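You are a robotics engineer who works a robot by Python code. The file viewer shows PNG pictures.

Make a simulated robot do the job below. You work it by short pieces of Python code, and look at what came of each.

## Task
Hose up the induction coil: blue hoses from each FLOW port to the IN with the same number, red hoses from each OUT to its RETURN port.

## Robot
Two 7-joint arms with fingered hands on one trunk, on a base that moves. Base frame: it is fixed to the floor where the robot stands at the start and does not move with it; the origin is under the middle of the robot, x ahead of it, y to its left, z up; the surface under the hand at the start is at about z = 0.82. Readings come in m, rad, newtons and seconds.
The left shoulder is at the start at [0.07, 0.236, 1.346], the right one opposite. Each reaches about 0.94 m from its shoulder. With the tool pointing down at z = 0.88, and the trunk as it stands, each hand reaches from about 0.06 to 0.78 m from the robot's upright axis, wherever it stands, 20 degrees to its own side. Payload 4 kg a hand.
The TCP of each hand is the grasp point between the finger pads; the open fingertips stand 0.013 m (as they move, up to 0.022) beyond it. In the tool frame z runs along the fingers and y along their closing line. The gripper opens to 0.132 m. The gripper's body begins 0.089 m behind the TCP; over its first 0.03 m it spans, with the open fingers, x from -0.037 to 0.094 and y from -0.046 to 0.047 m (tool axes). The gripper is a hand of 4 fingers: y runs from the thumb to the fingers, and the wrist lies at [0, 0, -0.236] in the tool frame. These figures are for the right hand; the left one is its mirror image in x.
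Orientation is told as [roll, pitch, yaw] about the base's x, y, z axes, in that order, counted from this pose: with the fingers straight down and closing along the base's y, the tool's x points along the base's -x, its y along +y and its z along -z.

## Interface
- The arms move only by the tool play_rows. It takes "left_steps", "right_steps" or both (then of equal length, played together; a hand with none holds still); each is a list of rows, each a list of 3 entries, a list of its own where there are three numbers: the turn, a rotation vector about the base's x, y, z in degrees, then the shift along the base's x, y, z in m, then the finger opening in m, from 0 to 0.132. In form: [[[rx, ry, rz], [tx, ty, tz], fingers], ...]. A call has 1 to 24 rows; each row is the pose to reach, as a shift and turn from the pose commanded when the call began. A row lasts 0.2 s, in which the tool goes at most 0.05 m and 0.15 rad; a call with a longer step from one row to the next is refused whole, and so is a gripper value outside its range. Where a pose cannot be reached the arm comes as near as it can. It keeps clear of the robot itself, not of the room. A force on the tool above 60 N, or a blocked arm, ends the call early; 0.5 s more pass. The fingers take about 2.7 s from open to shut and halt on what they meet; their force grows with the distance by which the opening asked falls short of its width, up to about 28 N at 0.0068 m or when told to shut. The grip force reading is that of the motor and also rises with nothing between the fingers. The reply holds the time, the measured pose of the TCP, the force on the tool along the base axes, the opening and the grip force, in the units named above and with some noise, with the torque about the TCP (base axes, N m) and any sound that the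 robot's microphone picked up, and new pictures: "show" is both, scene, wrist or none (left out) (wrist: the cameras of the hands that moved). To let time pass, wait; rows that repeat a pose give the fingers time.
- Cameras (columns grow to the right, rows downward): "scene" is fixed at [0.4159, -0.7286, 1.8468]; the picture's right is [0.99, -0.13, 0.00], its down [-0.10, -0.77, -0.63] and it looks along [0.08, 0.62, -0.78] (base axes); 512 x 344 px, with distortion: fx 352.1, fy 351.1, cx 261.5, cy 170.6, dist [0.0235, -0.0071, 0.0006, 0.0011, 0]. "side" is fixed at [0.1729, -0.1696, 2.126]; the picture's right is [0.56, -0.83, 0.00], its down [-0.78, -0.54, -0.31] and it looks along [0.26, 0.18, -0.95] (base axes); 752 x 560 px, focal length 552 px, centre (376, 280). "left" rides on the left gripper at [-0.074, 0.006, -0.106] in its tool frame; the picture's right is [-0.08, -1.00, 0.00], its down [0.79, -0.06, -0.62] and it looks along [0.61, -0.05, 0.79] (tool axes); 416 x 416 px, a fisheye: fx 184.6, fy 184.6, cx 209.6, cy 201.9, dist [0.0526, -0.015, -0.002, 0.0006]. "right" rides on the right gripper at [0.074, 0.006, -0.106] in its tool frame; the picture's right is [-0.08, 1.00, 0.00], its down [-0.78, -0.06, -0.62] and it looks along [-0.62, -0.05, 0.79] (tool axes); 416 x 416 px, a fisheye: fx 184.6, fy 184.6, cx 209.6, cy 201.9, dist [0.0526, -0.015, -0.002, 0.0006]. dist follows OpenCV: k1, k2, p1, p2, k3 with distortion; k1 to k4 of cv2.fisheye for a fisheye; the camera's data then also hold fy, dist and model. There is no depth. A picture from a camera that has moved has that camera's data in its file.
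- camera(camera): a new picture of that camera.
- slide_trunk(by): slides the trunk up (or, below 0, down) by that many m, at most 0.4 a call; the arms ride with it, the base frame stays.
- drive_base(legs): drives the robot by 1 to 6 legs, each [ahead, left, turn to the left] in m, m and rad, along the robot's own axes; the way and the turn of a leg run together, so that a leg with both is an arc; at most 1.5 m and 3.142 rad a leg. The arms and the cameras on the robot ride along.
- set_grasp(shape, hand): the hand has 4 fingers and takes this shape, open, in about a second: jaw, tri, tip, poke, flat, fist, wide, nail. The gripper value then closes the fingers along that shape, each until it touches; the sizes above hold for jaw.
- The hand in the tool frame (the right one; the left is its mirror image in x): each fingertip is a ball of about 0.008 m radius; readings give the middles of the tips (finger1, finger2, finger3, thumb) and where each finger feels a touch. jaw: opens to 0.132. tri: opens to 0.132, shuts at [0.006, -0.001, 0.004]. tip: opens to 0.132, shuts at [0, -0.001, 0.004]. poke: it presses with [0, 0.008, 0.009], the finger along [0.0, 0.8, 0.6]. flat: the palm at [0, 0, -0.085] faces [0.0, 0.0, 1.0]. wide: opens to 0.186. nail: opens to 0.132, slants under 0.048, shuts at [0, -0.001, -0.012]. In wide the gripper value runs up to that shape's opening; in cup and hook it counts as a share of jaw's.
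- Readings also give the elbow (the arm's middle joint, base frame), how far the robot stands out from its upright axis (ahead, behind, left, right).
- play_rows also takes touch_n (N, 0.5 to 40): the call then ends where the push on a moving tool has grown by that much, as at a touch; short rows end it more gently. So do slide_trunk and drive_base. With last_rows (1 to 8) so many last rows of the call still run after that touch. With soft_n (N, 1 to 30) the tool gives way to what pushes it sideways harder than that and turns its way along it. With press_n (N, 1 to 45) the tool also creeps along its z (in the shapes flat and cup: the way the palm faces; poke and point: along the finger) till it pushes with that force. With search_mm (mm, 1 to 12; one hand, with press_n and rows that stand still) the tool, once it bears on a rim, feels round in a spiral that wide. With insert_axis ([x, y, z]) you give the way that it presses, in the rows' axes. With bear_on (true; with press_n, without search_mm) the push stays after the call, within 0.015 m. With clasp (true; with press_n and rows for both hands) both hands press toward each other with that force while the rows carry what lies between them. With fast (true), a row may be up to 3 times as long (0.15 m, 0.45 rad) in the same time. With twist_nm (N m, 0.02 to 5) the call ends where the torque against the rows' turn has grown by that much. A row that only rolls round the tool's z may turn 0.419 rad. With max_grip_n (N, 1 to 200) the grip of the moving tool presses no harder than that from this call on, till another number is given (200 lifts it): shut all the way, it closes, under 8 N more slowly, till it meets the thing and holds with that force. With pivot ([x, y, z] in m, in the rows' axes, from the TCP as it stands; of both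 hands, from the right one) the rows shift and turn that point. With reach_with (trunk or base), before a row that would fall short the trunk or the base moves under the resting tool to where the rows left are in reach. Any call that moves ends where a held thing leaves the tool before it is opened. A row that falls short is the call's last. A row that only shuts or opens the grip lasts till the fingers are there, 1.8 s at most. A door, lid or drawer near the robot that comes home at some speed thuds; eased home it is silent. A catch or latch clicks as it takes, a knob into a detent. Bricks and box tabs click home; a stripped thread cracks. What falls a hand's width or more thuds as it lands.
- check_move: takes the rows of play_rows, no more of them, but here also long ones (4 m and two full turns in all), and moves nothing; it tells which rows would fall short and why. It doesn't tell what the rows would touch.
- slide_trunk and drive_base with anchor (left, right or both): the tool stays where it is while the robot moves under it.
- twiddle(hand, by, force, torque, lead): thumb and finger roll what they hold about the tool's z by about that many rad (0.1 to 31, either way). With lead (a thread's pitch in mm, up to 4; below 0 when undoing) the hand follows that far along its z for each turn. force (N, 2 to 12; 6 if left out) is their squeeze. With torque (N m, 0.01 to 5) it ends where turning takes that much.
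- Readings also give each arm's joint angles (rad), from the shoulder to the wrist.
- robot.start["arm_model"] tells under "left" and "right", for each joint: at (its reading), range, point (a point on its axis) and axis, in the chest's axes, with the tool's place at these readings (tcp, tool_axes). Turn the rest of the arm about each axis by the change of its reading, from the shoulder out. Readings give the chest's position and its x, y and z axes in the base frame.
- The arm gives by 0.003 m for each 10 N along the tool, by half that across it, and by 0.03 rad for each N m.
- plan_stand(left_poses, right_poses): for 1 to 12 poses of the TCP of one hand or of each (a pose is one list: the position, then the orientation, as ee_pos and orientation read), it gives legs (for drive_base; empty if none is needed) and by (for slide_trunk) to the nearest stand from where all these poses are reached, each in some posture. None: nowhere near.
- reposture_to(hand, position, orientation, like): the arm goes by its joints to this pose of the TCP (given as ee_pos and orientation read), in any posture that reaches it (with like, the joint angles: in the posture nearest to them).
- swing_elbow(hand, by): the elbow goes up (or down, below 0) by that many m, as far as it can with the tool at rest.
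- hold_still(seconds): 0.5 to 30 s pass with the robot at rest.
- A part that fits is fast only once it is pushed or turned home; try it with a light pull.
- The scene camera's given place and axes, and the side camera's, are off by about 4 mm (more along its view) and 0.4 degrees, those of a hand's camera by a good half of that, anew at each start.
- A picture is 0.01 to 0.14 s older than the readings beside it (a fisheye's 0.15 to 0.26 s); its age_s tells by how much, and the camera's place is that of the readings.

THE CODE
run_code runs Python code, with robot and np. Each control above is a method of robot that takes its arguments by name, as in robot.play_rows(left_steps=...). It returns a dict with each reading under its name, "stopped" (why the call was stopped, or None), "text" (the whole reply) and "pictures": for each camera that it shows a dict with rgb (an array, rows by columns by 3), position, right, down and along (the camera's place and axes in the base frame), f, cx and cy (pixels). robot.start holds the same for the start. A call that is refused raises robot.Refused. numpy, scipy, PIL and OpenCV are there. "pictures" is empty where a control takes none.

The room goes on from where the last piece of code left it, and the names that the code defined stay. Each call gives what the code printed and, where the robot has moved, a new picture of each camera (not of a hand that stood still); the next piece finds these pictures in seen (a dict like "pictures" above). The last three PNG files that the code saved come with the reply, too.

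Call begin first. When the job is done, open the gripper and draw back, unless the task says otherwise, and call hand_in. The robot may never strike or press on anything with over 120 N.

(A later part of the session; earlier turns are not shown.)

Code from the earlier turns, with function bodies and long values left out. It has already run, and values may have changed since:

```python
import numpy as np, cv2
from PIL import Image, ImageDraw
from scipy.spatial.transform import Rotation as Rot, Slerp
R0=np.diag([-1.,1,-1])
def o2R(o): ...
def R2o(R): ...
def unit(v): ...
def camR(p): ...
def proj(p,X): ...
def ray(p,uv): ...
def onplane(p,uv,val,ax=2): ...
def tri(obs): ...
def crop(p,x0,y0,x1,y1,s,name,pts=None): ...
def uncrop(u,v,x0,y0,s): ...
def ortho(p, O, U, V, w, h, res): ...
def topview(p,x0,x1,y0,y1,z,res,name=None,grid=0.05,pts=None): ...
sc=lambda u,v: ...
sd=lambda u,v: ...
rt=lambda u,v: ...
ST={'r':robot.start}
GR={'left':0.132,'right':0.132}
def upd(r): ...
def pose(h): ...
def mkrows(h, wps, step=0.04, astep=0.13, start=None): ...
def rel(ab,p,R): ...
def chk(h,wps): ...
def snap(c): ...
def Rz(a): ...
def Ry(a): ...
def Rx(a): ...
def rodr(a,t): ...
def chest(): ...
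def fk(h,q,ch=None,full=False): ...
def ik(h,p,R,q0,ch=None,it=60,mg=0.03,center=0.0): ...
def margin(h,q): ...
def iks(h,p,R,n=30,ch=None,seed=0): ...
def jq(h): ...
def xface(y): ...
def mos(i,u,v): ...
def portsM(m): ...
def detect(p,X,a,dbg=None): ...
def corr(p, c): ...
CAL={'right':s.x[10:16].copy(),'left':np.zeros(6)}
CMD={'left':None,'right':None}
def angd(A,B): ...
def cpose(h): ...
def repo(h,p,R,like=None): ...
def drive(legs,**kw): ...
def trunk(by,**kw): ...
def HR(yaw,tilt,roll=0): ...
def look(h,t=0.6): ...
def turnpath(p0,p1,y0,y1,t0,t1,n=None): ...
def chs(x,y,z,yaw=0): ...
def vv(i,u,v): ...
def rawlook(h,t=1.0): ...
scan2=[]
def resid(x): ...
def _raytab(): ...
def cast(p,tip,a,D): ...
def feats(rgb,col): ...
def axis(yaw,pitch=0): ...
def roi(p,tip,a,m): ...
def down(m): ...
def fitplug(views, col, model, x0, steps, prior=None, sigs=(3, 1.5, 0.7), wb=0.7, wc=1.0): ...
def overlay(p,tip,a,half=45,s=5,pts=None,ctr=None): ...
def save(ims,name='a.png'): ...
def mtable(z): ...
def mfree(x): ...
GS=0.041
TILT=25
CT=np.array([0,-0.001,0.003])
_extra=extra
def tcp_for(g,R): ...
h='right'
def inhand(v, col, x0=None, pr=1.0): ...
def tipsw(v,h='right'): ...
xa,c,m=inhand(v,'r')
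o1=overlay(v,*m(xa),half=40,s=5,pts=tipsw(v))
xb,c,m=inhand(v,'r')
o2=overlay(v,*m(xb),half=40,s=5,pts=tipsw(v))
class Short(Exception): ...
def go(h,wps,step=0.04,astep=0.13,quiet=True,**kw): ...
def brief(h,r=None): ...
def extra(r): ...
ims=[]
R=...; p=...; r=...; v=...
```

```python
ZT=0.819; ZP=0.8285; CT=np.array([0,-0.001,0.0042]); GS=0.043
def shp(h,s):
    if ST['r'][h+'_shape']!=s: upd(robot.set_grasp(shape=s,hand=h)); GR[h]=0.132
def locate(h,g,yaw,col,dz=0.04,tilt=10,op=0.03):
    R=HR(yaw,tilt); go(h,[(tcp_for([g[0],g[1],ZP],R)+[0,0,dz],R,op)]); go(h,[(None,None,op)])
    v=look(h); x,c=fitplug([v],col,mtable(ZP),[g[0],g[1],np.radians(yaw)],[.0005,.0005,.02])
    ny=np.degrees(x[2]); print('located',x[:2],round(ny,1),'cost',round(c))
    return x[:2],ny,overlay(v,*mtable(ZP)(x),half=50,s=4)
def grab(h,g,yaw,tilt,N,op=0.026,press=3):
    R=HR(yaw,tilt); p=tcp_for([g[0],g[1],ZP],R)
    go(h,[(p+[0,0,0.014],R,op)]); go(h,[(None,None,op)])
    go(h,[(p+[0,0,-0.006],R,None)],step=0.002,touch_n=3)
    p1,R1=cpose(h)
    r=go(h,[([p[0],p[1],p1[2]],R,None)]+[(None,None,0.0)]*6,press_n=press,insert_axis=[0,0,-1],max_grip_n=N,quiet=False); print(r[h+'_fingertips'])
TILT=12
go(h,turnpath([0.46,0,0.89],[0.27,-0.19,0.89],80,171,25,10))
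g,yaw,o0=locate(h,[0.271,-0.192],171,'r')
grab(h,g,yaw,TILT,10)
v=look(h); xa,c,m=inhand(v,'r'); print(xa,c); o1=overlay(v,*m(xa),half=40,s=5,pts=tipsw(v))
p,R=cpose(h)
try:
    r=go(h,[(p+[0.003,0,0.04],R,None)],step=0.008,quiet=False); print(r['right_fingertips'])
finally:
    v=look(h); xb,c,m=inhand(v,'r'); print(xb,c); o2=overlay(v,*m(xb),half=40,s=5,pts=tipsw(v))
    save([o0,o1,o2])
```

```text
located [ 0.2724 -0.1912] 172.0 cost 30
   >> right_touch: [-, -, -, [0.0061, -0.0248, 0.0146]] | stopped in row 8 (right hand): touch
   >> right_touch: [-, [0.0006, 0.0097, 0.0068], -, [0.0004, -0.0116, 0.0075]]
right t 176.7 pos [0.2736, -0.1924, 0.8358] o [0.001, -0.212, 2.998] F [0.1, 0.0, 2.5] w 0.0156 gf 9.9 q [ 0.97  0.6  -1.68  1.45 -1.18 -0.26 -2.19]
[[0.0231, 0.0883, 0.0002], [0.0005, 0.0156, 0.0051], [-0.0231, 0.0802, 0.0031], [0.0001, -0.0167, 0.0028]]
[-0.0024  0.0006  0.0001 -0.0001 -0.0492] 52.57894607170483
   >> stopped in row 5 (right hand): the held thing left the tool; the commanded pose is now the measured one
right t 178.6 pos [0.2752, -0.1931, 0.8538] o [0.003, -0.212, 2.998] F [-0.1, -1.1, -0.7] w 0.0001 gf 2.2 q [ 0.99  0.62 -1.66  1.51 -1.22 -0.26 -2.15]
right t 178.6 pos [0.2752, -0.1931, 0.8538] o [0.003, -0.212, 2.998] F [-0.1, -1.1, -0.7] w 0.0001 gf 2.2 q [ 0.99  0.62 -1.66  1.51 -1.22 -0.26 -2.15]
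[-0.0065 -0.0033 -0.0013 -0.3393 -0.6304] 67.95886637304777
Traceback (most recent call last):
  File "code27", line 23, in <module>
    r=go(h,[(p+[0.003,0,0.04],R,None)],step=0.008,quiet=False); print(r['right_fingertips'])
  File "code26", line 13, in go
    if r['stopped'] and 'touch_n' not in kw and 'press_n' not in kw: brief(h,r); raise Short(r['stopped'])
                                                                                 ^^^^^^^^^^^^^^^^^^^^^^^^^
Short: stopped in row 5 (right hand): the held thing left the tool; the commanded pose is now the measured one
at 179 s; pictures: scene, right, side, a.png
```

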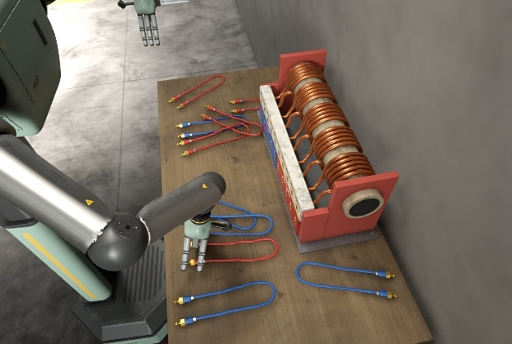

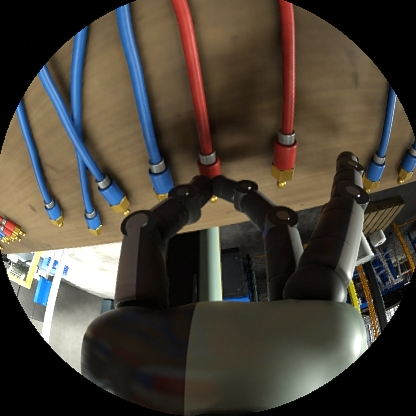

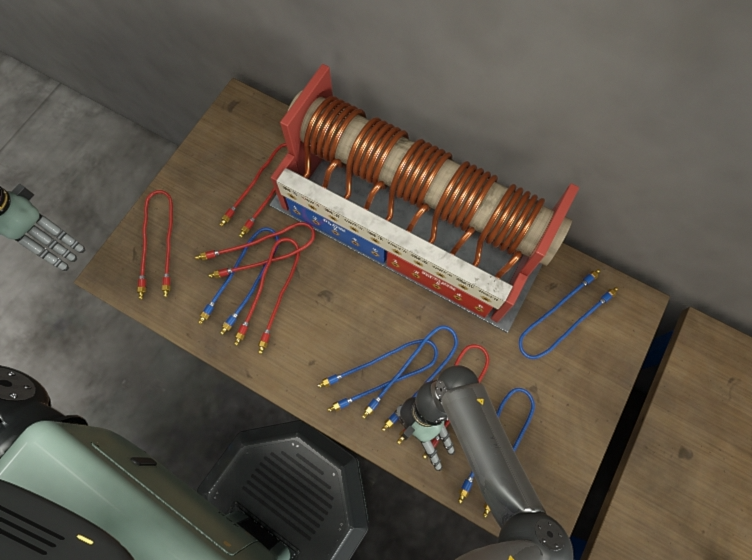

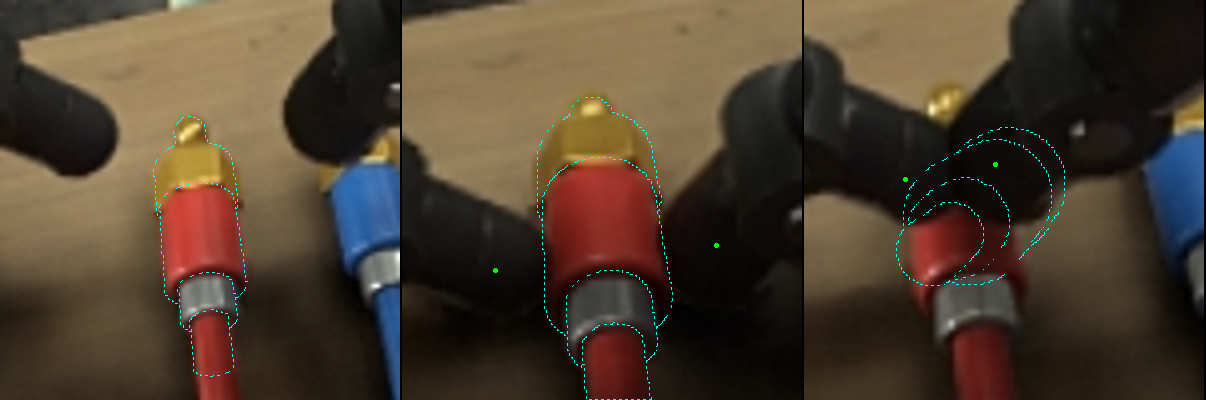

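```python
p,R=cpose(h)
go(h,[(p+[0,0,0.04],R,0.03),([0.245,-0.425,0.89],HR(183,5),None)],max_grip_n=200)
g,yaw,o0=locate(h,[0.245,-0.425],183,'b',tilt=0)
TILT=0
R=HR(yaw,0); p=tcp_for([g[0],g[1],ZP],R)
go(h,[(p+[0,0,0.014],R,0.024)]); go(h,[(None,None,0.024)])
go(h,[(p+[0,0,-0.006],R,None)],step=0.002,touch_n=3,quiet=False)
p1,R1=cpose(h); go(h,[([p[0],p[1],p1[2]-0.001],R,None)]*2,quiet=False)
for w in (0.019,0.015,0.012):
    r=go(h,[(None,None,w)]*3,quiet=False); print(r['right_fingertips'])
v=look(h); xa,c,m=inhand(v,'b'); print(xa,c); o1=overlay(v,*m(xa),half=40,s=5,pts=tipsw(v))
try:
    for dz in (0.002,0.003,0.005,0.01):
        p,R=cpose(h); r=go(h,[(p+[0,0,dz],R,None)],step=0.008,quiet=False); print(r['right_fingertips'])
finally:
    v=look(h); xb,c,m=inhand(v,'b'); print(xb,c); o2=overlay(v,*m(xb),half=40,s=5,pts=tipsw(v))
    save([o0,o1,o2])
```

```text
located [ 0.2525 -0.4211] 185.5 cost 39
   >> right_touch: [-, [0.0002, 0.0193, 0.0142], -, [-0.0002, -0.0233, 0.0145]] | stopped in row 9 (right hand): touch
right t 186.9 pos [0.2524, -0.4231, 0.8349] o [0.001, 0.001, -3.049] F [-0.5, 0.6, 0.9] w 0.0244 gf 0.0 q [ 0.97  1.13 -1.83  1.61 -0.76 -0.27 -2.84]
   >> right_touch: [-, -, -, [-0.0003, -0.0233, 0.0147]]
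right t 187.8 pos [0.2503, -0.4206, 0.8352] o [0.003, 0.0, -3.04] F [0.3, -0.3, 2.1] w 0.0231 gf 0.1 q [ 0.97  1.13 -1.83  1.61 -0.77 -0.27 -2.84]
   >> right_touch: [-, [0.0001, 0.0098, 0.0053], -, [0.0001, -0.0111, 0.0045]]
right t 189.1 pos [0.2502, -0.4203, 0.8349] o [0.003, -0.002, -3.04] F [-0.6, 0.1, 2.3] w 0.0192 gf 4.8 q [ 0.97  1.13 -1.83  1.61 -0.77 -0.27 -2.84]
[[0.0227, 0.0883, -0.0001], [-0.0004, 0.0157, 0.0043], [-0.0234, 0.0853, 0.0003], [0.0, -0.0181, 0.0033]]
   >> right_touch: [-, [0.0004, 0.0099, 0.0058], -, [0.0005, -0.0093, 0.0062]]
right t 190.4 pos [0.2502, -0.4202, 0.8352] o [0.003, -0.002, -3.04] F [-0.1, 0.8, 2.2] w 0.0177 gf 13.0 q [ 0.97  1.13 -1.83  1.61 -0.77 -0.27 -2.84]
[[0.0226, 0.0841, 0.0018], [-0.0002, 0.0149, 0.0045], [-0.0233, 0.0777, 0.004], [-0.0004, -0.0172, 0.0024]]
   >> right_touch: [-, [0.0001, 0.0104, 0.0068], -, [-0.0002, -0.0109, 0.0054]]
right t 191.5 pos [0.2528, -0.4202, 0.8359] o [0.004, 0.0, -3.04] F [0.5, -0.1, 4.0] w 0.0166 gf 8.9 q [ 0.98  1.13 -1.83  1.61 -0.77 -0.27 -2.84]
[[0.0227, 0.0895, -0.0021], [-0.0005, 0.0145, 0.0049], [-0.0236, 0.0828, 0.001], [-0.0004, -0.0172, 0.0024]]
[-0.0029  0.0008 -0.0013  0.0005 -0.0634] 59.43817283939331
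   >> right_touch: [-, [-0.0002, 0.0101, 0.0073], -, [0.0003, -0.0114, 0.0065]]
right t 192.7 pos [0.2514, -0.422, 0.8353] o [0.003, -0.002, -3.04] F [0.0, 0.3, 0.0] w 0.0165 gf 4.9 q [ 0.98  1.13 -1.83  1.61 -0.77 -0.27 -2.84]
[[0.0227, 0.0895, -0.0021], [-0.0005, 0.0145, 0.0049], [-0.0234, 0.0888, -0.0018], [-0.0004, -0.0172, 0.0024]]
   >> right_touch: [-, [0.0, 0.0098, 0.0086], -, [0.0003, -0.0085, 0.0069]]
right t 194.1 pos [0.2531, -0.4217, 0.8405] o [0.004, -0.002, -3.04] F [-0.5, 0.6, 1.5] w 0.0144 gf 4.9 q [ 0.98  1.14 -1.83  1.62 -0.78 -0.27 -2.84]
[[0.023, 0.096, -0.0048], [0.0003, 0.0138, 0.0045], [-0.0235, 0.0926, -0.0049], [0.0, -0.0152, 0.0034]]
   >> right_touch: [-, [-0.0001, 0.0062, 0.0069], -, [-0.0001, -0.0068, 0.0068]]
right t 194.8 pos [0.2513, -0.4216, 0.8424] o [0.004, -0.002, -3.04] F [0.0, -0.1, 1.3] w 0.0123 gf 5.2 q [ 0.99  1.15 -1.82  1.63 -0.78 -0.27 -2.84]
[[0.022, 0.092, -0.0037], [-0.0003, 0.0116, 0.0038], [-0.022, 0.0912, -0.0031], [-0.0001, -0.0147, 0.0026]]
   >> stopped in row 2 (right hand): the held thing left the tool; the commanded pose is now the measured one
right t 195.9 pos [0.2514, -0.421, 0.8512] o [0.004, -0.002, -3.04] F [0.1, -0.5, -0.4] w 0.011 gf 0.1 q [ 1.    1.16 -1.82  1.66 -0.81 -0.28 -2.83]
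right t 195.9 pos [0.2514, -0.421, 0.8512] o [0.004, -0.002, -3.04] F [0.1, -0.5, -0.4] w 0.011 gf 0.1 q [ 1.    1.16 -1.82  1.66 -0.81 -0.28 -2.83]
[-0.0053  0.0012 -0.0016 -0.0424 -0.9241] 137.84977005063794
Traceback (most recent call last):
  File "code28", line 15, in <module>
    p,R=cpose(h); r=go(h,[(p+[0,0,dz],R,None)],step=0.008,quiet=False); print(r['right_fingertips'])
                    ~~^^^^^^^^^^^^^^^^^^^^^^^^^^^^^^^^^^^^^^^^^^^^^^^^
  File "code26", line 13, in go
    if r['stopped'] and 'touch_n' not in kw and 'press_n' not in kw: brief(h,r); raise Short(r['stopped'])
                                                                                 ^^^^^^^^^^^^^^^^^^^^^^^^^
Short: stopped in row 2 (right hand): the held thing left the tool; the commanded pose is now the measured one
at 197 s; pictures: scene, right, side, a.png
```

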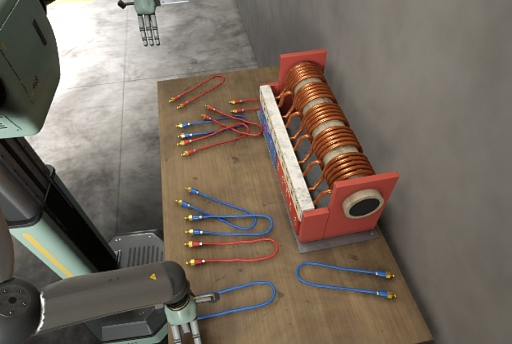

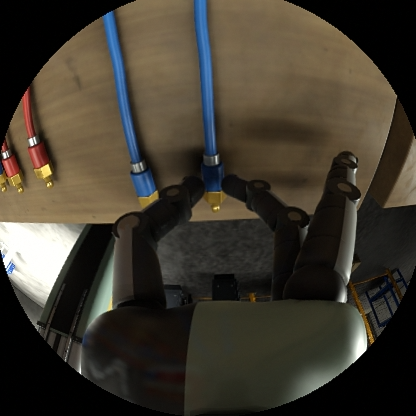

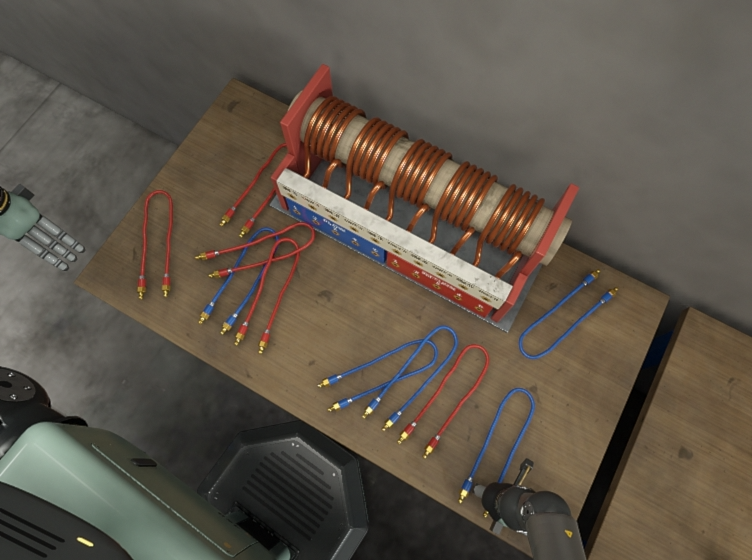

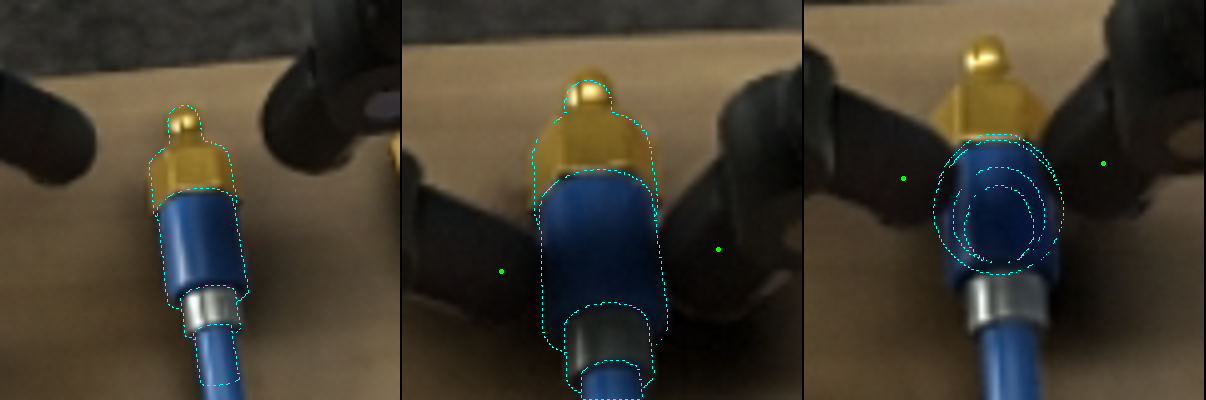

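```python
p,R=cpose(h)
go(h,[(p+[0,0,0.04],R,0.03),([0.245,-0.362,0.89],HR(185,0),None)])
shp(h,'nail'); go(h,[(None,None,0.028)]*3)
CT=np.array([0,-0.001,-0.0115]); GS=0.039
g,yaw,o0=locate(h,[0.243,-0.362],185,'b',tilt=0,dz=0.04,op=0.028)
R=HR(yaw,0); p=tcp_for([g[0],g[1],ZP],R)
go(h,[(p+[0,0,0.012],R,0.028)])
go(h,[(p+[0,0,-0.006],R,None)],step=0.002,touch_n=3,quiet=False)
p1,R1=cpose(h)
r=go(h,[([p[0],p[1],p1[2]],R,None)]*3,press_n=3,quiet=False); print(r['right_fingertips'])
p1,R1=cpose(h)
r=go(h,[(p1,R1,0.0)]*3,press_n=3,max_grip_n=5,quiet=False); print(r['right_fingertips'])
v=look(h); xa,c,m=inhand(v,'b'); print(xa,c); o1=overlay(v,*m(xa),half=40,s=5,pts=tipsw(v))
try:
    p,R=cpose(h); r=go(h,[(p+[0,0,0.024],R,None)],step=0.008,quiet=False); print(r['right_fingertips'])
    for i in range(3):
        r=upd(robot.hold_still(seconds=2)); extra(r); print(r['right_grip_width'],r['right_grip_force'],r['right_fingertips'])
finally:
    v=look(h); xb,c,m=inhand(v,'b'); print(xb,c); o2=overlay(v,*m(xb),half=40,s=5,pts=tipsw(v))
    save([o0,o1,o2])
```

```text
located [ 0.2435 -0.3612] 185.3 cost 42
   >> stopped in row 8 (right hand): touch
right t 206.6 pos [0.2432, -0.3614, 0.8173] o [0.001, 0.0, -3.055] F [-0.6, 0.1, 0.2] w 0.0285 gf 0.1 q [ 0.92  1.04 -1.8   1.65 -0.77 -0.38 -2.73]
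   >> right_touch: [-, [0.0001, 0.0183, -0.003], -, [0.0001, -0.0241, -0.0029]]
right t 207.6 pos [0.2436, -0.3621, 0.8172] o [0.004, 0.0, -3.045] F [-0.9, -1.0, 3.2] w 0.0283 gf 0.1 q [ 0.92  1.03 -1.81  1.65 -0.77 -0.37 -2.74]
[[0.0229, 0.1032, -0.0119], [-0.0003, 0.0218, -0.0118], [-0.0233, 0.101, -0.012], [-0.0006, -0.0247, -0.0135]]
   >> right_touch: [[0.023, 0.0998, -0.004], [0.0, 0.0097, -0.0132], [-0.0228, 0.1002, -0.0029], [0.0004, -0.015, -0.0099]]
right t 208.7 pos [0.2433, -0.3622, 0.8158] o [0.006, 0.0, -3.049] F [-0.2, -0.8, 3.6] w 0.0189 gf 5.1 q [ 0.92  1.03 -1.81  1.65 -0.77 -0.38 -2.74]
[[0.0238, 0.1002, -0.0105], [-0.0003, 0.0155, -0.0118], [-0.0231, 0.1, -0.0094], [0.0012, -0.0194, -0.0134]]
[ 0.0019 -0.0005 -0.0008 -0.0112 -0.0327] 74.24146832935628
   >> right_touch: [-, [0.0, 0.0088, -0.0127], -, [-0.0004, -0.0125, -0.0122]]
right t 210.4 pos [0.2433, -0.3624, 0.8395] o [0.001, 0.002, -3.045] F [-0.1, 0.1, -0.3] w 0.0162 gf 4.5 q [ 0.95  1.08 -1.79  1.72 -0.82 -0.38 -2.72]
[[0.0233, 0.0914, -0.0033], [0.0001, 0.0147, -0.0108], [-0.0231, 0.0916, -0.0036], [-0.0001, -0.0189, -0.0132]]
   >> right_touch: [-, [0.0, 0.008, -0.0128], -, [-0.0002, -0.0125, -0.0127]]
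0.0162 4.7 [[0.0233, 0.0914, -0.0033], [0.0001, 0.0147, -0.0108], [-0.0231, 0.0916, -0.0036], [-0.0001, -0.0189, -0.0132]]
   >> right_touch: [-, [0.0, 0.0089, -0.0135], -, [0.0001, -0.0117, -0.0123]]
0.0162 5.0 [[0.0233, 0.0914, -0.0033], [0.0001, 0.0147, -0.0108], [-0.0231, 0.0916, -0.0036], [-0.0001, -0.0189, -0.0132]]
   >> right_touch: [-, [0.0001, 0.0093, -0.0134], -, [-0.0006, -0.0111, -0.012]]
0.0162 4.8 [[0.0233, 0.0914, -0.0033], [0.0001, 0.0147, -0.0108], [-0.0231, 0.0916, -0.0036], [-0.0001, -0.0189, -0.0132]]
[ 0.0024 -0.001  -0.0016  0.0015  0.0073] 87.56389181495291
at 217 s; pictures: scene, right, side, a.png
```

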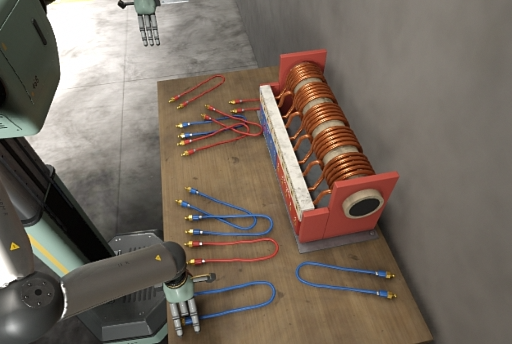

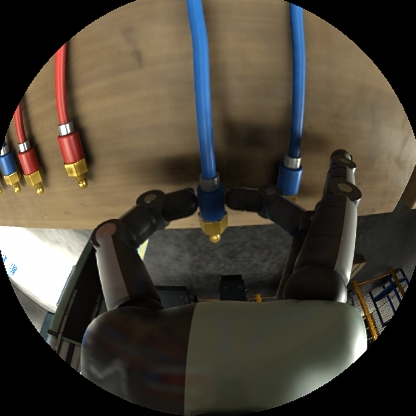

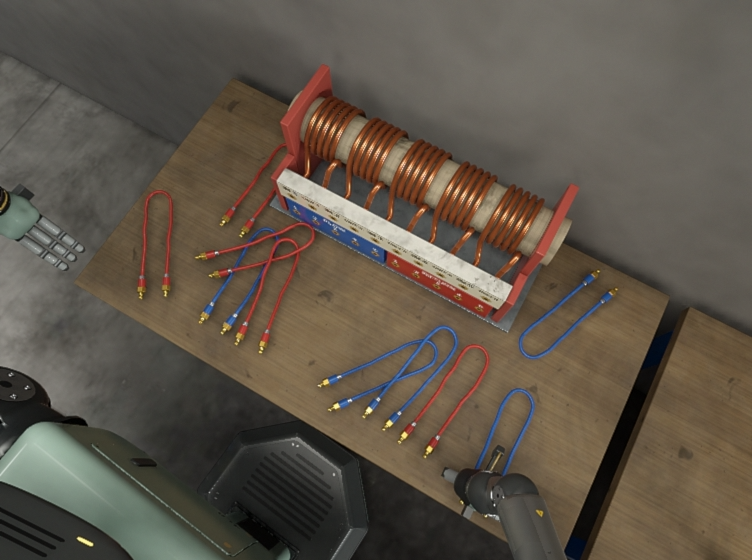

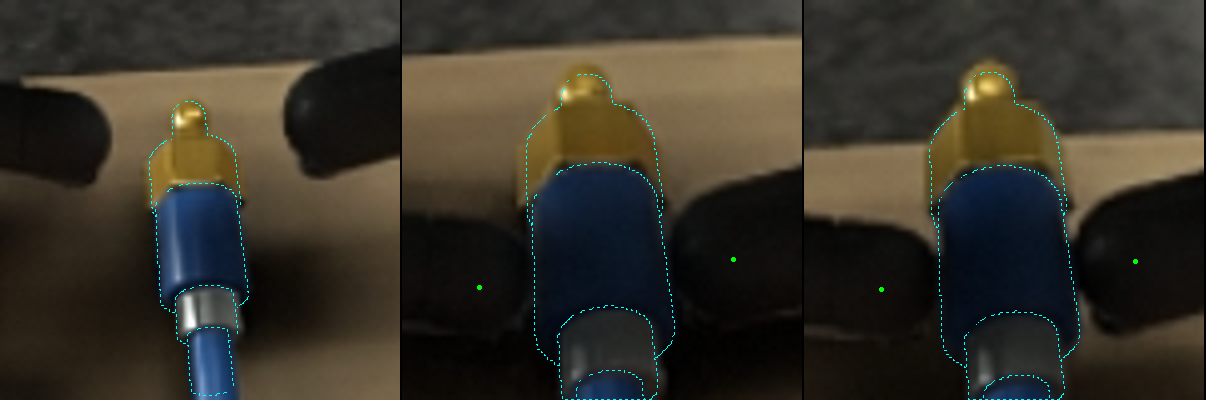

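```python
def inhand(v,col,x0=None,pr=1.0,tilt=None):
    p,R=v['tcp']; N=R@(Ry(-(TILT if tilt is None else tilt))@R0).T; g0=p+R@CT
    def model(x):
        a=N@axis(x[3],x[4]); return g0+N@x[:3]+GS*a,a
    x0=np.zeros(5) if x0 is None else x0
    x,c=fitplug([v],col,model,x0,[.0006,.0004,.0004,.02,.02],prior=lambda x:pr*x/np.array([0.003,0.003,0.0005,0.5,0.3]),sigs=(2,1,0.7))
    return x,c,model
def zoom(v,s=5,box=(170,160,250,260),pts=None): return np.ascontiguousarray(np.rot90(np.array(crop(v,*box,s,None,pts)),2))
ims=[]
try:
    for N in (10,16,25):
        r=go(h,[(None,None,0.0)]*5,max_grip_n=N); r=upd(robot.hold_still(seconds=3)); extra(r); print(N,r['right_grip_width'],r['right_grip_force'],r['right_fingertips'])
        v=look(h); ims.append(zoom(v,4))
    p,R=cpose(h); g0=p+R@CT
    R2=HR(yaw,20); go(h,[(tcp_for(g0+[0,0,0.02],R2),R2,None)],astep=0.05); v=look(h); ims.append(zoom(v,4)); xb,c,m=inhand(v,'b'); print(xb,c)
finally: save(ims)
```

```text
>> right_touch: [-, [-0.0006, 0.0085, -0.0137], -, [-0.0002, -0.0114, -0.0098]]
   >> right_touch: [-, [-0.0001, 0.0091, -0.0121], -, [-0.0003, -0.0112, -0.0108]]
10 0.0125 10.0 [[0.0219, 0.0872, 0.0004], [0.0005, 0.0146, -0.0099], [-0.022, 0.0781, 0.0041], [0.0005, -0.0161, -0.0131]]
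   >> right_touch: [-, [-0.0001, 0.0087, -0.0118], -, [0.0003, -0.0095, -0.0112]]
   >> right_touch: [-, [0.0, 0.0091, -0.0118], -, [-0.0005, -0.0093, -0.0108]]
16 0.0124 15.7 [[0.0219, 0.0872, 0.0004], [0.0001, 0.0147, -0.0106], [-0.0232, 0.0772, 0.0045], [0.0005, -0.0161, -0.0131]]
   >> right_touch: [-, [-0.0001, 0.008, -0.0122], -, [0.0002, -0.0096, -0.0111]]
   >> right_touch: [-, [0.0003, 0.0071, -0.0125], -, [0.0002, -0.0096, -0.011]]
25 0.0111 25.1 [[0.0219, 0.0872, 0.0004], [-0.0004, 0.0133, -0.0113], [-0.0232, 0.0772, 0.0045], [0.0005, -0.0161, -0.0131]]
   >> right_touch: [-, [0.0005, 0.0086, -0.0119], -, [-0.0002, -0.0096, -0.0109]]
[ 0.0006  0.0009 -0.0004  0.0077  0.003 ] 103.83893817839231
at 234 s; pictures: scene, right, side, a.png
```

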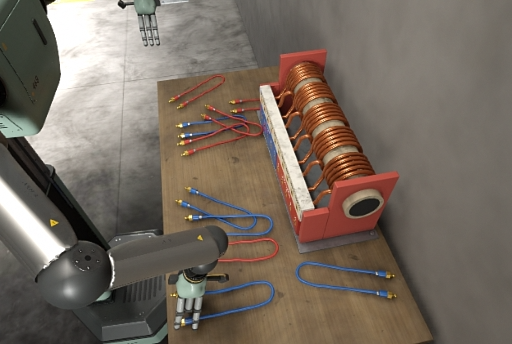

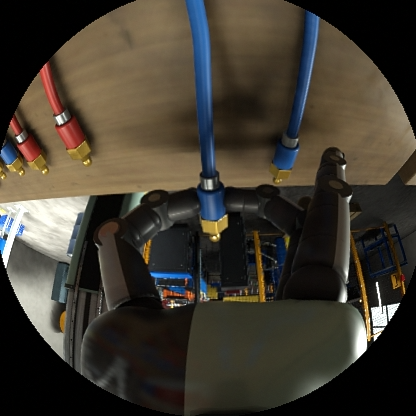

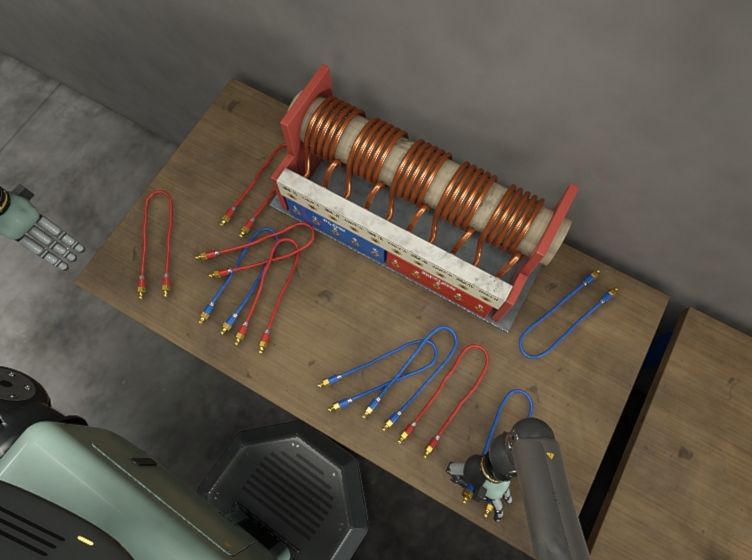

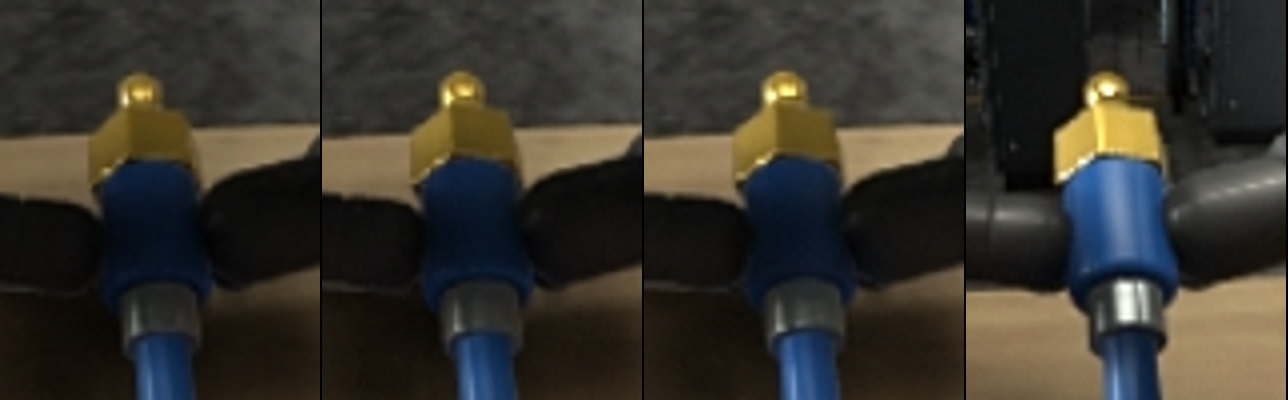

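```python
def putdown(h,g,yaw,tilt=0):
    R=HR(yaw,tilt); p=tcp_for([g[0],g[1],ZP],R)
    go(h,[(p+[0,0,0.025],R,None)],astep=0.06)
    go(h,[(p+[0,0,0.004],R,None)],step=0.004,max_grip_n=5)
    go(h,[(None,None,0.028)]*3); p,R=cpose(h); go(h,[(p+[0,0,0.035],R,None)],step=0.015)
def grab(h,g,yaw,tilt=0,roll=0,op=0.028,z=None):
    R=HR(yaw,tilt,roll); p=tcp_for([g[0],g[1],ZP if z is None else z],R)
    go(h,[(p+[0,0,0.013],R,op)],max_grip_n=5)
    go(h,[(p+[0,0,-0.006],R,None)],step=0.002,touch_n=3)
    p1,R1=cpose(h)
    r=go(h,[([p[0],p[1],p1[2]],R,None)]*3,press_n=3,insert_axis=[0,0,-1]); print('  down at dz',round(r[h+'_ee_pos'][2]-p[2],4))
    p1,R1=cpose(h)
    r=go(h,[(p1,R1,0.0)]*3,press_n=3,insert_axis=[0,0,-1],max_grip_n=5,quiet=False)
putdown(h,g,yaw)
GS=0.056
g,yaw,o0=locate(h,g-0.017*axis(np.radians(yaw))[:2],yaw,'b',tilt=0,dz=0.04,op=0.028)
grab(h,g,yaw)
ims=[o0,zoom(look(h),4)]
try:
    p,R=cpose(h); r=go(h,[(p+[0,0,0.024],R,None)],step=0.008,quiet=False); print(r['right_fingertips']); ims.append(zoom(look(h),4))
    r=go(h,[(None,None,0.0)]*5,max_grip_n=20); r=upd(robot.hold_still(seconds=3)); extra(r); print(r['right_grip_width'],r['right_grip_force'],r['right_fingertips'])
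finally:
    v=look(h); ims.append(zoom(v,4)); save(ims)
```

```text
>> right_touch: [-, [-0.0007, 0.0075, -0.0129], -, [-0.0009, -0.01, -0.0111]]
   >> right_touch: [[0.0234, 0.0887, 0.0075], [0.0, 0.0082, -0.0123], [-0.0235, 0.0832, 0.0074], [0.0, -0.0093, -0.0093]]
located [ 0.2608 -0.3578] 185.1 cost 38
   >> right_touch: [-, -, -, [0.0, -0.0231, -0.0031]] | stopped in row 9 (right hand): touch
   >> right_touch: [-, [-0.0017, 0.0169, -0.0035], -, [0.0003, -0.0232, -0.0026]]
  down at dz -0.0001
   >> right_touch: [-, [-0.0002, 0.0087, -0.0062], -, [-0.001, -0.014, -0.0058]]
right t 247.9 pos [0.2605, -0.3594, 0.8167] o [0.003, 0.004, -3.057] F [0.2, -0.2, 3.4] w 0.0111 gf 1.7 q [ 0.91  1.01 -1.76  1.61 -0.8  -0.36 -2.74]
   >> right_touch: [-, [0.0008, 0.0039, -0.0112], -, [-0.0015, -0.0084, -0.012]]
right t 249.7 pos [0.2615, -0.3585, 0.8392] o [0.003, 0.003, -3.055] F [0.3, -0.1, -0.6] w 0.0063 gf 4.9 q [ 0.94  1.05 -1.74  1.68 -0.85 -0.37 -2.71]
[[0.0227, 0.0913, -0.0015], [0.0002, 0.0095, -0.0115], [-0.023, 0.0828, 0.0019], [-0.0002, -0.0149, -0.0121]]
   >> right_touch: [-, [-0.0001, 0.0043, -0.0107], -, [-0.0002, -0.008, -0.0132]]
   >> right_touch: [-, [0.0002, 0.0037, -0.0113], -, [0.0002, -0.0078, -0.0129]]
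0.0048 19.8 [[0.0232, 0.0844, 0.0014], [0.0, 0.0083, -0.0114], [-0.0225, 0.0766, 0.0043], [-0.0003, -0.0137, -0.0129]]
at 255 s; pictures: scene, right, side, a.png
```

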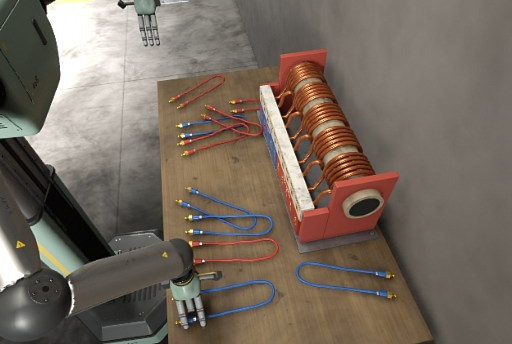

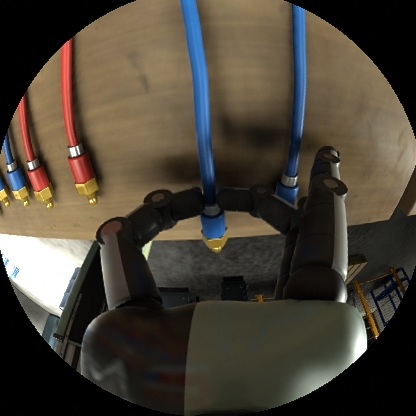

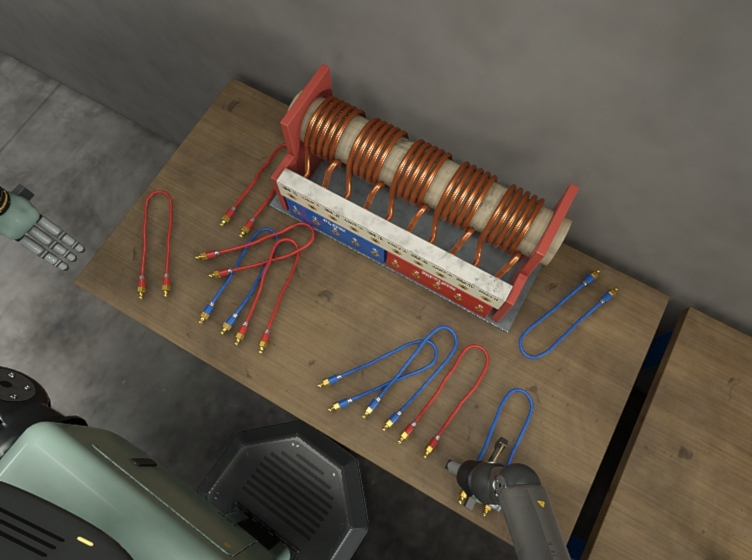

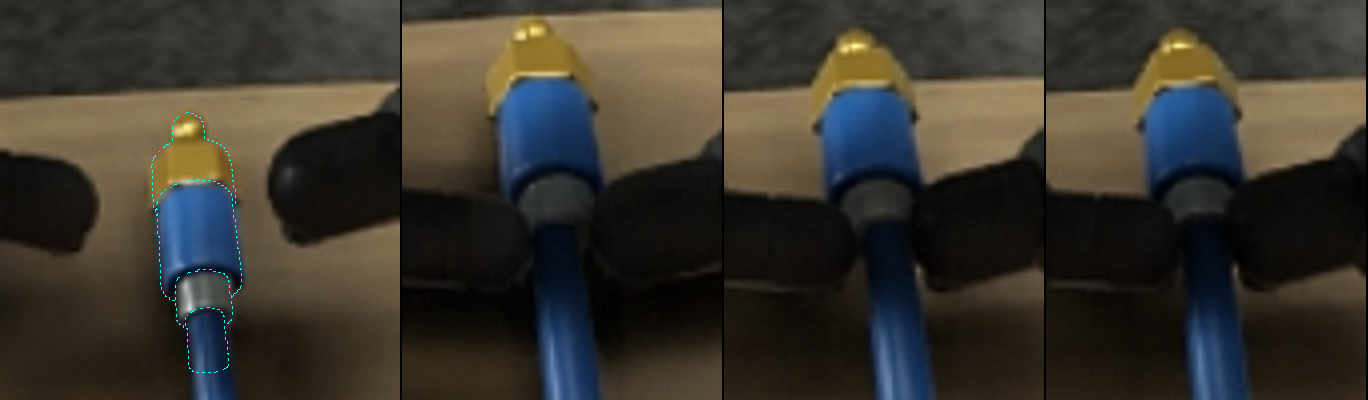

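```python
putdown(h,g,yaw)
GS=0.045; TILT=8; PSI=5
g,yaw,o0=locate(h,g+0.011*axis(np.radians(yaw))[:2],yaw,'b',tilt=0,dz=0.04,op=0.028)
grab(h,g,yaw+PSI,TILT,roll=1)
v=look(h); xa,c,m=inhand(v,'b'); print(xa,np.degrees(xa[3:]),c); ims=[o0,overlay(v,*m(xa),half=40,s=4)]
try:
    p,R=cpose(h); r=go(h,[(p+[0,0,0.024],R,None)],step=0.008,quiet=False); print(r['right_fingertips'])
    v=look(h); xa,c,m=inhand(v,'b'); print(xa,np.degrees(xa[3:]),c); ims+=[overlay(v,*m(xa),half=40,s=4)]
    r=go(h,[(None,None,0.0)]*5,max_grip_n=20); r=upd(robot.hold_still(seconds=5)); extra(r); print(r['right_grip_width'],r['right_grip_force'],r['right_fingertips'])
finally:
    v=look(h); xa,c,m=inhand(v,'b'); print(xa,np.degrees(xa[3:]),c); ims+=[overlay(v,*m(xa),half=40,s=4)]; save(ims)
```

```text
>> right_touch: [-, [-0.0001, 0.004, -0.0113], -, [-0.0001, -0.0081, -0.0136]]
   >> right_touch: [[0.0232, 0.089, 0.0076], [-0.0011, 0.0043, -0.0095], [-0.0229, 0.0823, 0.007], [0.0, -0.0077, -0.0122]]
located [ 0.2476 -0.3546] 185.9 cost 39
   >> right_touch: [[0.0239, 0.1015, -0.0038], -, -, [0.0057, -0.0163, -0.0031]] | stopped in row 8 (right hand): touch
   >> right_touch: [[0.0237, 0.1028, -0.0039], -, -, [0.0059, -0.0174, -0.0039]]
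  down at dz 0.0011
   >> right_touch: [[0.0241, 0.0986, -0.0042], [-0.0005, 0.0084, -0.0117], -, [0.0012, -0.0124, -0.01]]
right t 267.6 pos [0.2478, -0.3578, 0.8176] o [0.024, -0.14, -2.952] F [0.7, 0.6, 3.9] w 0.0171 gf 4.6 q [ 0.94  0.92 -1.76  1.53 -0.98 -0.31 -2.77]
[-0.0004  0.0002 -0.     -0.0721 -0.0144] [-4.1315 -0.8256] 55.900779748393745
   >> right_touch: [-, [-0.0002, 0.0089, -0.0115], -, [0.0002, -0.0122, -0.011]]
right t 269.4 pos [0.2486, -0.3568, 0.8399] o [0.015, -0.14, -2.947] F [0.0, -0.3, 0.2] w 0.0162 gf 4.6 q [ 0.97  0.96 -1.75  1.6  -1.03 -0.31 -2.74]
[[0.0226, 0.0874, -0.0005], [0.0003, 0.0146, -0.0113], [-0.0232, 0.0825, 0.0025], [-0.0002, -0.0191, -0.0126]]
[ 0.0037 -0.0006 -0.0002 -0.0798  0.013 ] [-4.5704  0.7477] 70.96259622237055
   >> right_touch: [-, [-0.0004, 0.0077, -0.0135], -, [-0.0001, -0.0109, -0.0108]]
   >> right_touch: [-, [-0.0002, 0.0079, -0.0129], -, [0.0005, -0.0097, -0.011]]
0.0119 20.3 [[0.0231, 0.0772, 0.004], [0.0001, 0.0134, -0.0107], [-0.0232, 0.0772, 0.0036], [0.0001, -0.0167, -0.013]]
[ 0.0051 -0.      0.0004 -0.046   0.0289] [-2.6339  1.6582] 69.65733971165116
at 277 s; pictures: scene, right, side, a.png
```

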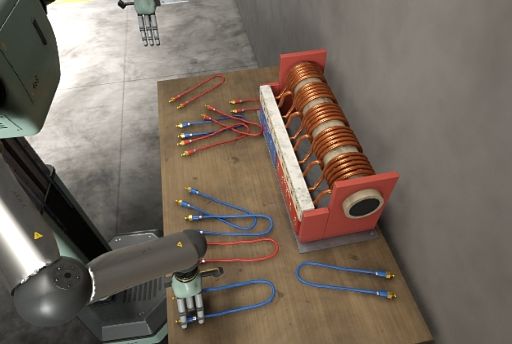

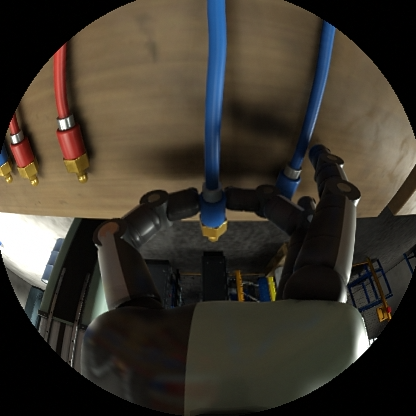

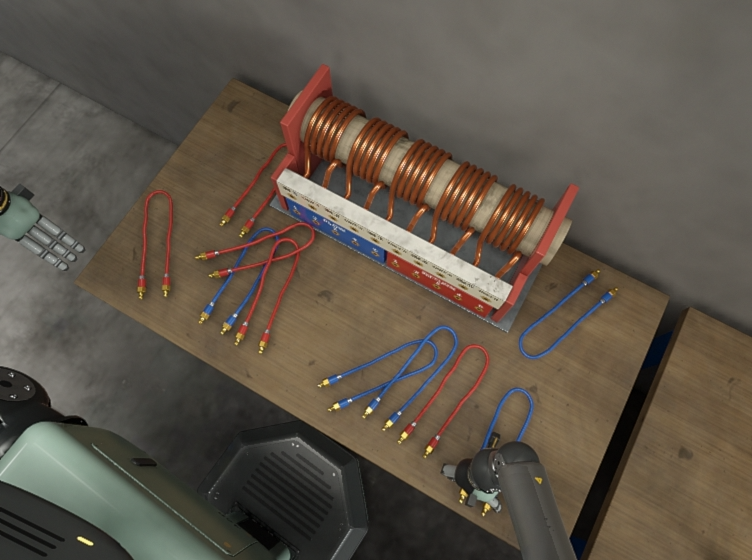

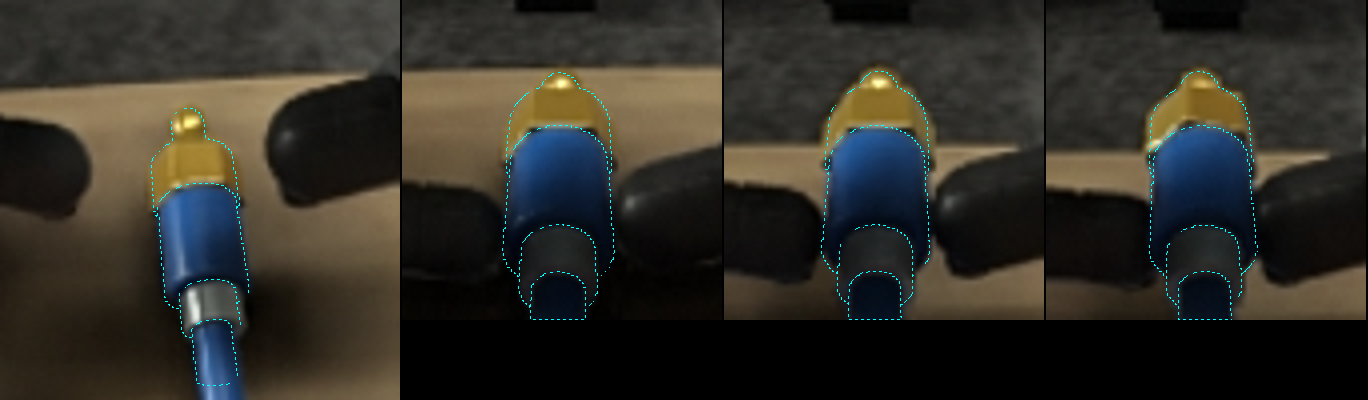

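```python
# fixed camera-in-tool transform, so that the tool pose follows from the picture's own camera pose
Ts=[(p['tcp'][1].T@(p['position']-p['tcp'][0]),p['tcp'][1].T@camR(p).T) for p in scan2]
CAMT={'right':(np.mean([t[0] for t in Ts],0),Rot.from_matrix([t[1] for t in Ts]).mean().as_matrix())}
print(CAMT['right'][0],np.std([t[0] for t in Ts],0))
def look(h,t=0.5):
    r=upd(robot.hold_still(seconds=t)); q=dict(snap(h)); R=camR(q).T@CAMT[h][1].T
    p=corr(q,CAL[h]); p['tcp']=(q['position']-R@CAMT[h][0],R); p['hand']=h; p['F']=np.array(r.get(h+'_mean force',r[h+'_force'])); return p
v=look(h); print(v['tcp'][0],pose(h)[0]); xa,c,m=inhand(v,'b'); print(xa,np.degrees(xa[3:]),c)
go(h,[(tcp_for([0.25,-0.42,0.875],HR(197,8)),HR(197,8),None),(tcp_for([0.265,-0.50,0.875],HR(205,8)),HR(205,8),None)],step=0.02)
putdown(h,[0.265,-0.50],205,8)
go(h,[([0.28,-0.256,0.87],HR(180,0),0.028)])
g,yaw,o0=locate(h,[0.283,-0.256],179,'r',tilt=0,dz=0.04,op=0.028)
save([o0])
```

```text
[ 0.074   0.005  -0.1056] [0.0007 0.0008 0.0006]
[ 0.2465 -0.3579  0.8409] [ 0.2487 -0.3567  0.8396]
[ 0.0016 -0.0008  0.0001 -0.0464  0.0128] [-2.661   0.7347] 67.58778173627616
   >> right_touch: [-, [-0.0002, 0.0081, -0.0122], -, [0.0, -0.0101, -0.0119]] | right hand out of reach, approached as far as the arm can: row 9 (row 9: joint 3, 7 at its end (1 is at the shoulder); short by 0.01 m and 0.017 rad)
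right t 279.5 pos [0.2612, -0.4918, 0.8616] o [-0.006, -0.145, -2.728] F [-0.3, 0.1, 0.3] w 0.0118 gf 20.0 q [ 1.51  0.97 -2.56  1.49 -0.67  0.06 -3.01]
Traceback (most recent call last):
  File "code33", line 10, in <module>
    go(h,[(tcp_for([0.25,-0.42,0.875],HR(197,8)),HR(197,8),None),(tcp_for([0.265,-0.50,0.875],HR(205,8)),HR(205,8),None)],step=0.02)
    ~~^^^^^^^^^^^^^^^^^^^^^^^^^^^^^^^^^^^^^^^^^^^^^^^^^^^^^^^^^^^^^^^^^^^^^^^^^^^^^^^^^^^^^^^^^^^^^^^^^^^^^^^^^^^^^^^^^^^^^^^^^^^^^^
  File "code26", line 11, in go
    CMD[h]=None; brief(h,r); raise Short('fell short')
                             ^^^^^^^^^^^^^^^^^^^^^^^^^
Short: fell short
at 279 s; pictures: scene, right, side
```

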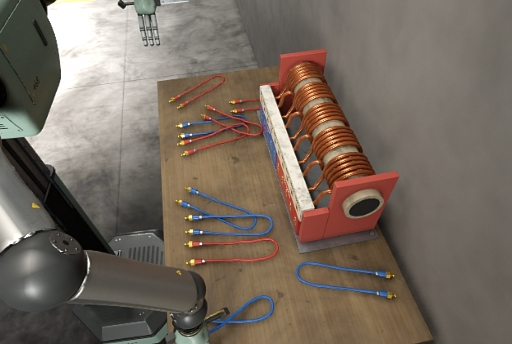

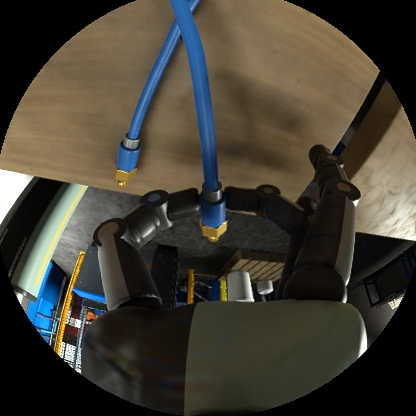

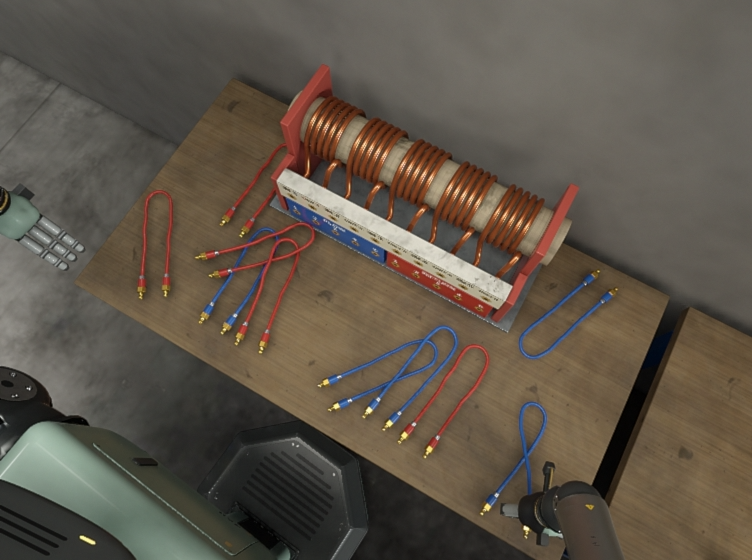

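```python
putdown(h,[0.262,-0.49],193,8)
go(h,[([0.28,-0.256,0.87],HR(180,0),0.028)])
g,yaw,o0=locate(h,[0.283,-0.256],179,'r',tilt=0,dz=0.04,op=0.028)
save([o0])
```

```text
>> right_touch: [-, [0.0009, 0.0076, -0.012], -, [-0.0001, -0.0093, -0.0119]]
   >> right_touch: [[0.0242, 0.082, 0.0078], [-0.0002, 0.009, -0.0116], -, [0.0006, -0.0228, -0.0103]]
   >> right_touch: [-, -, -, [-0.002, -0.0404, -0.0068]]
located [ 0.2814 -0.2519] 177.9 cost 36
at 290 s; pictures: scene, right, side, a.png
```

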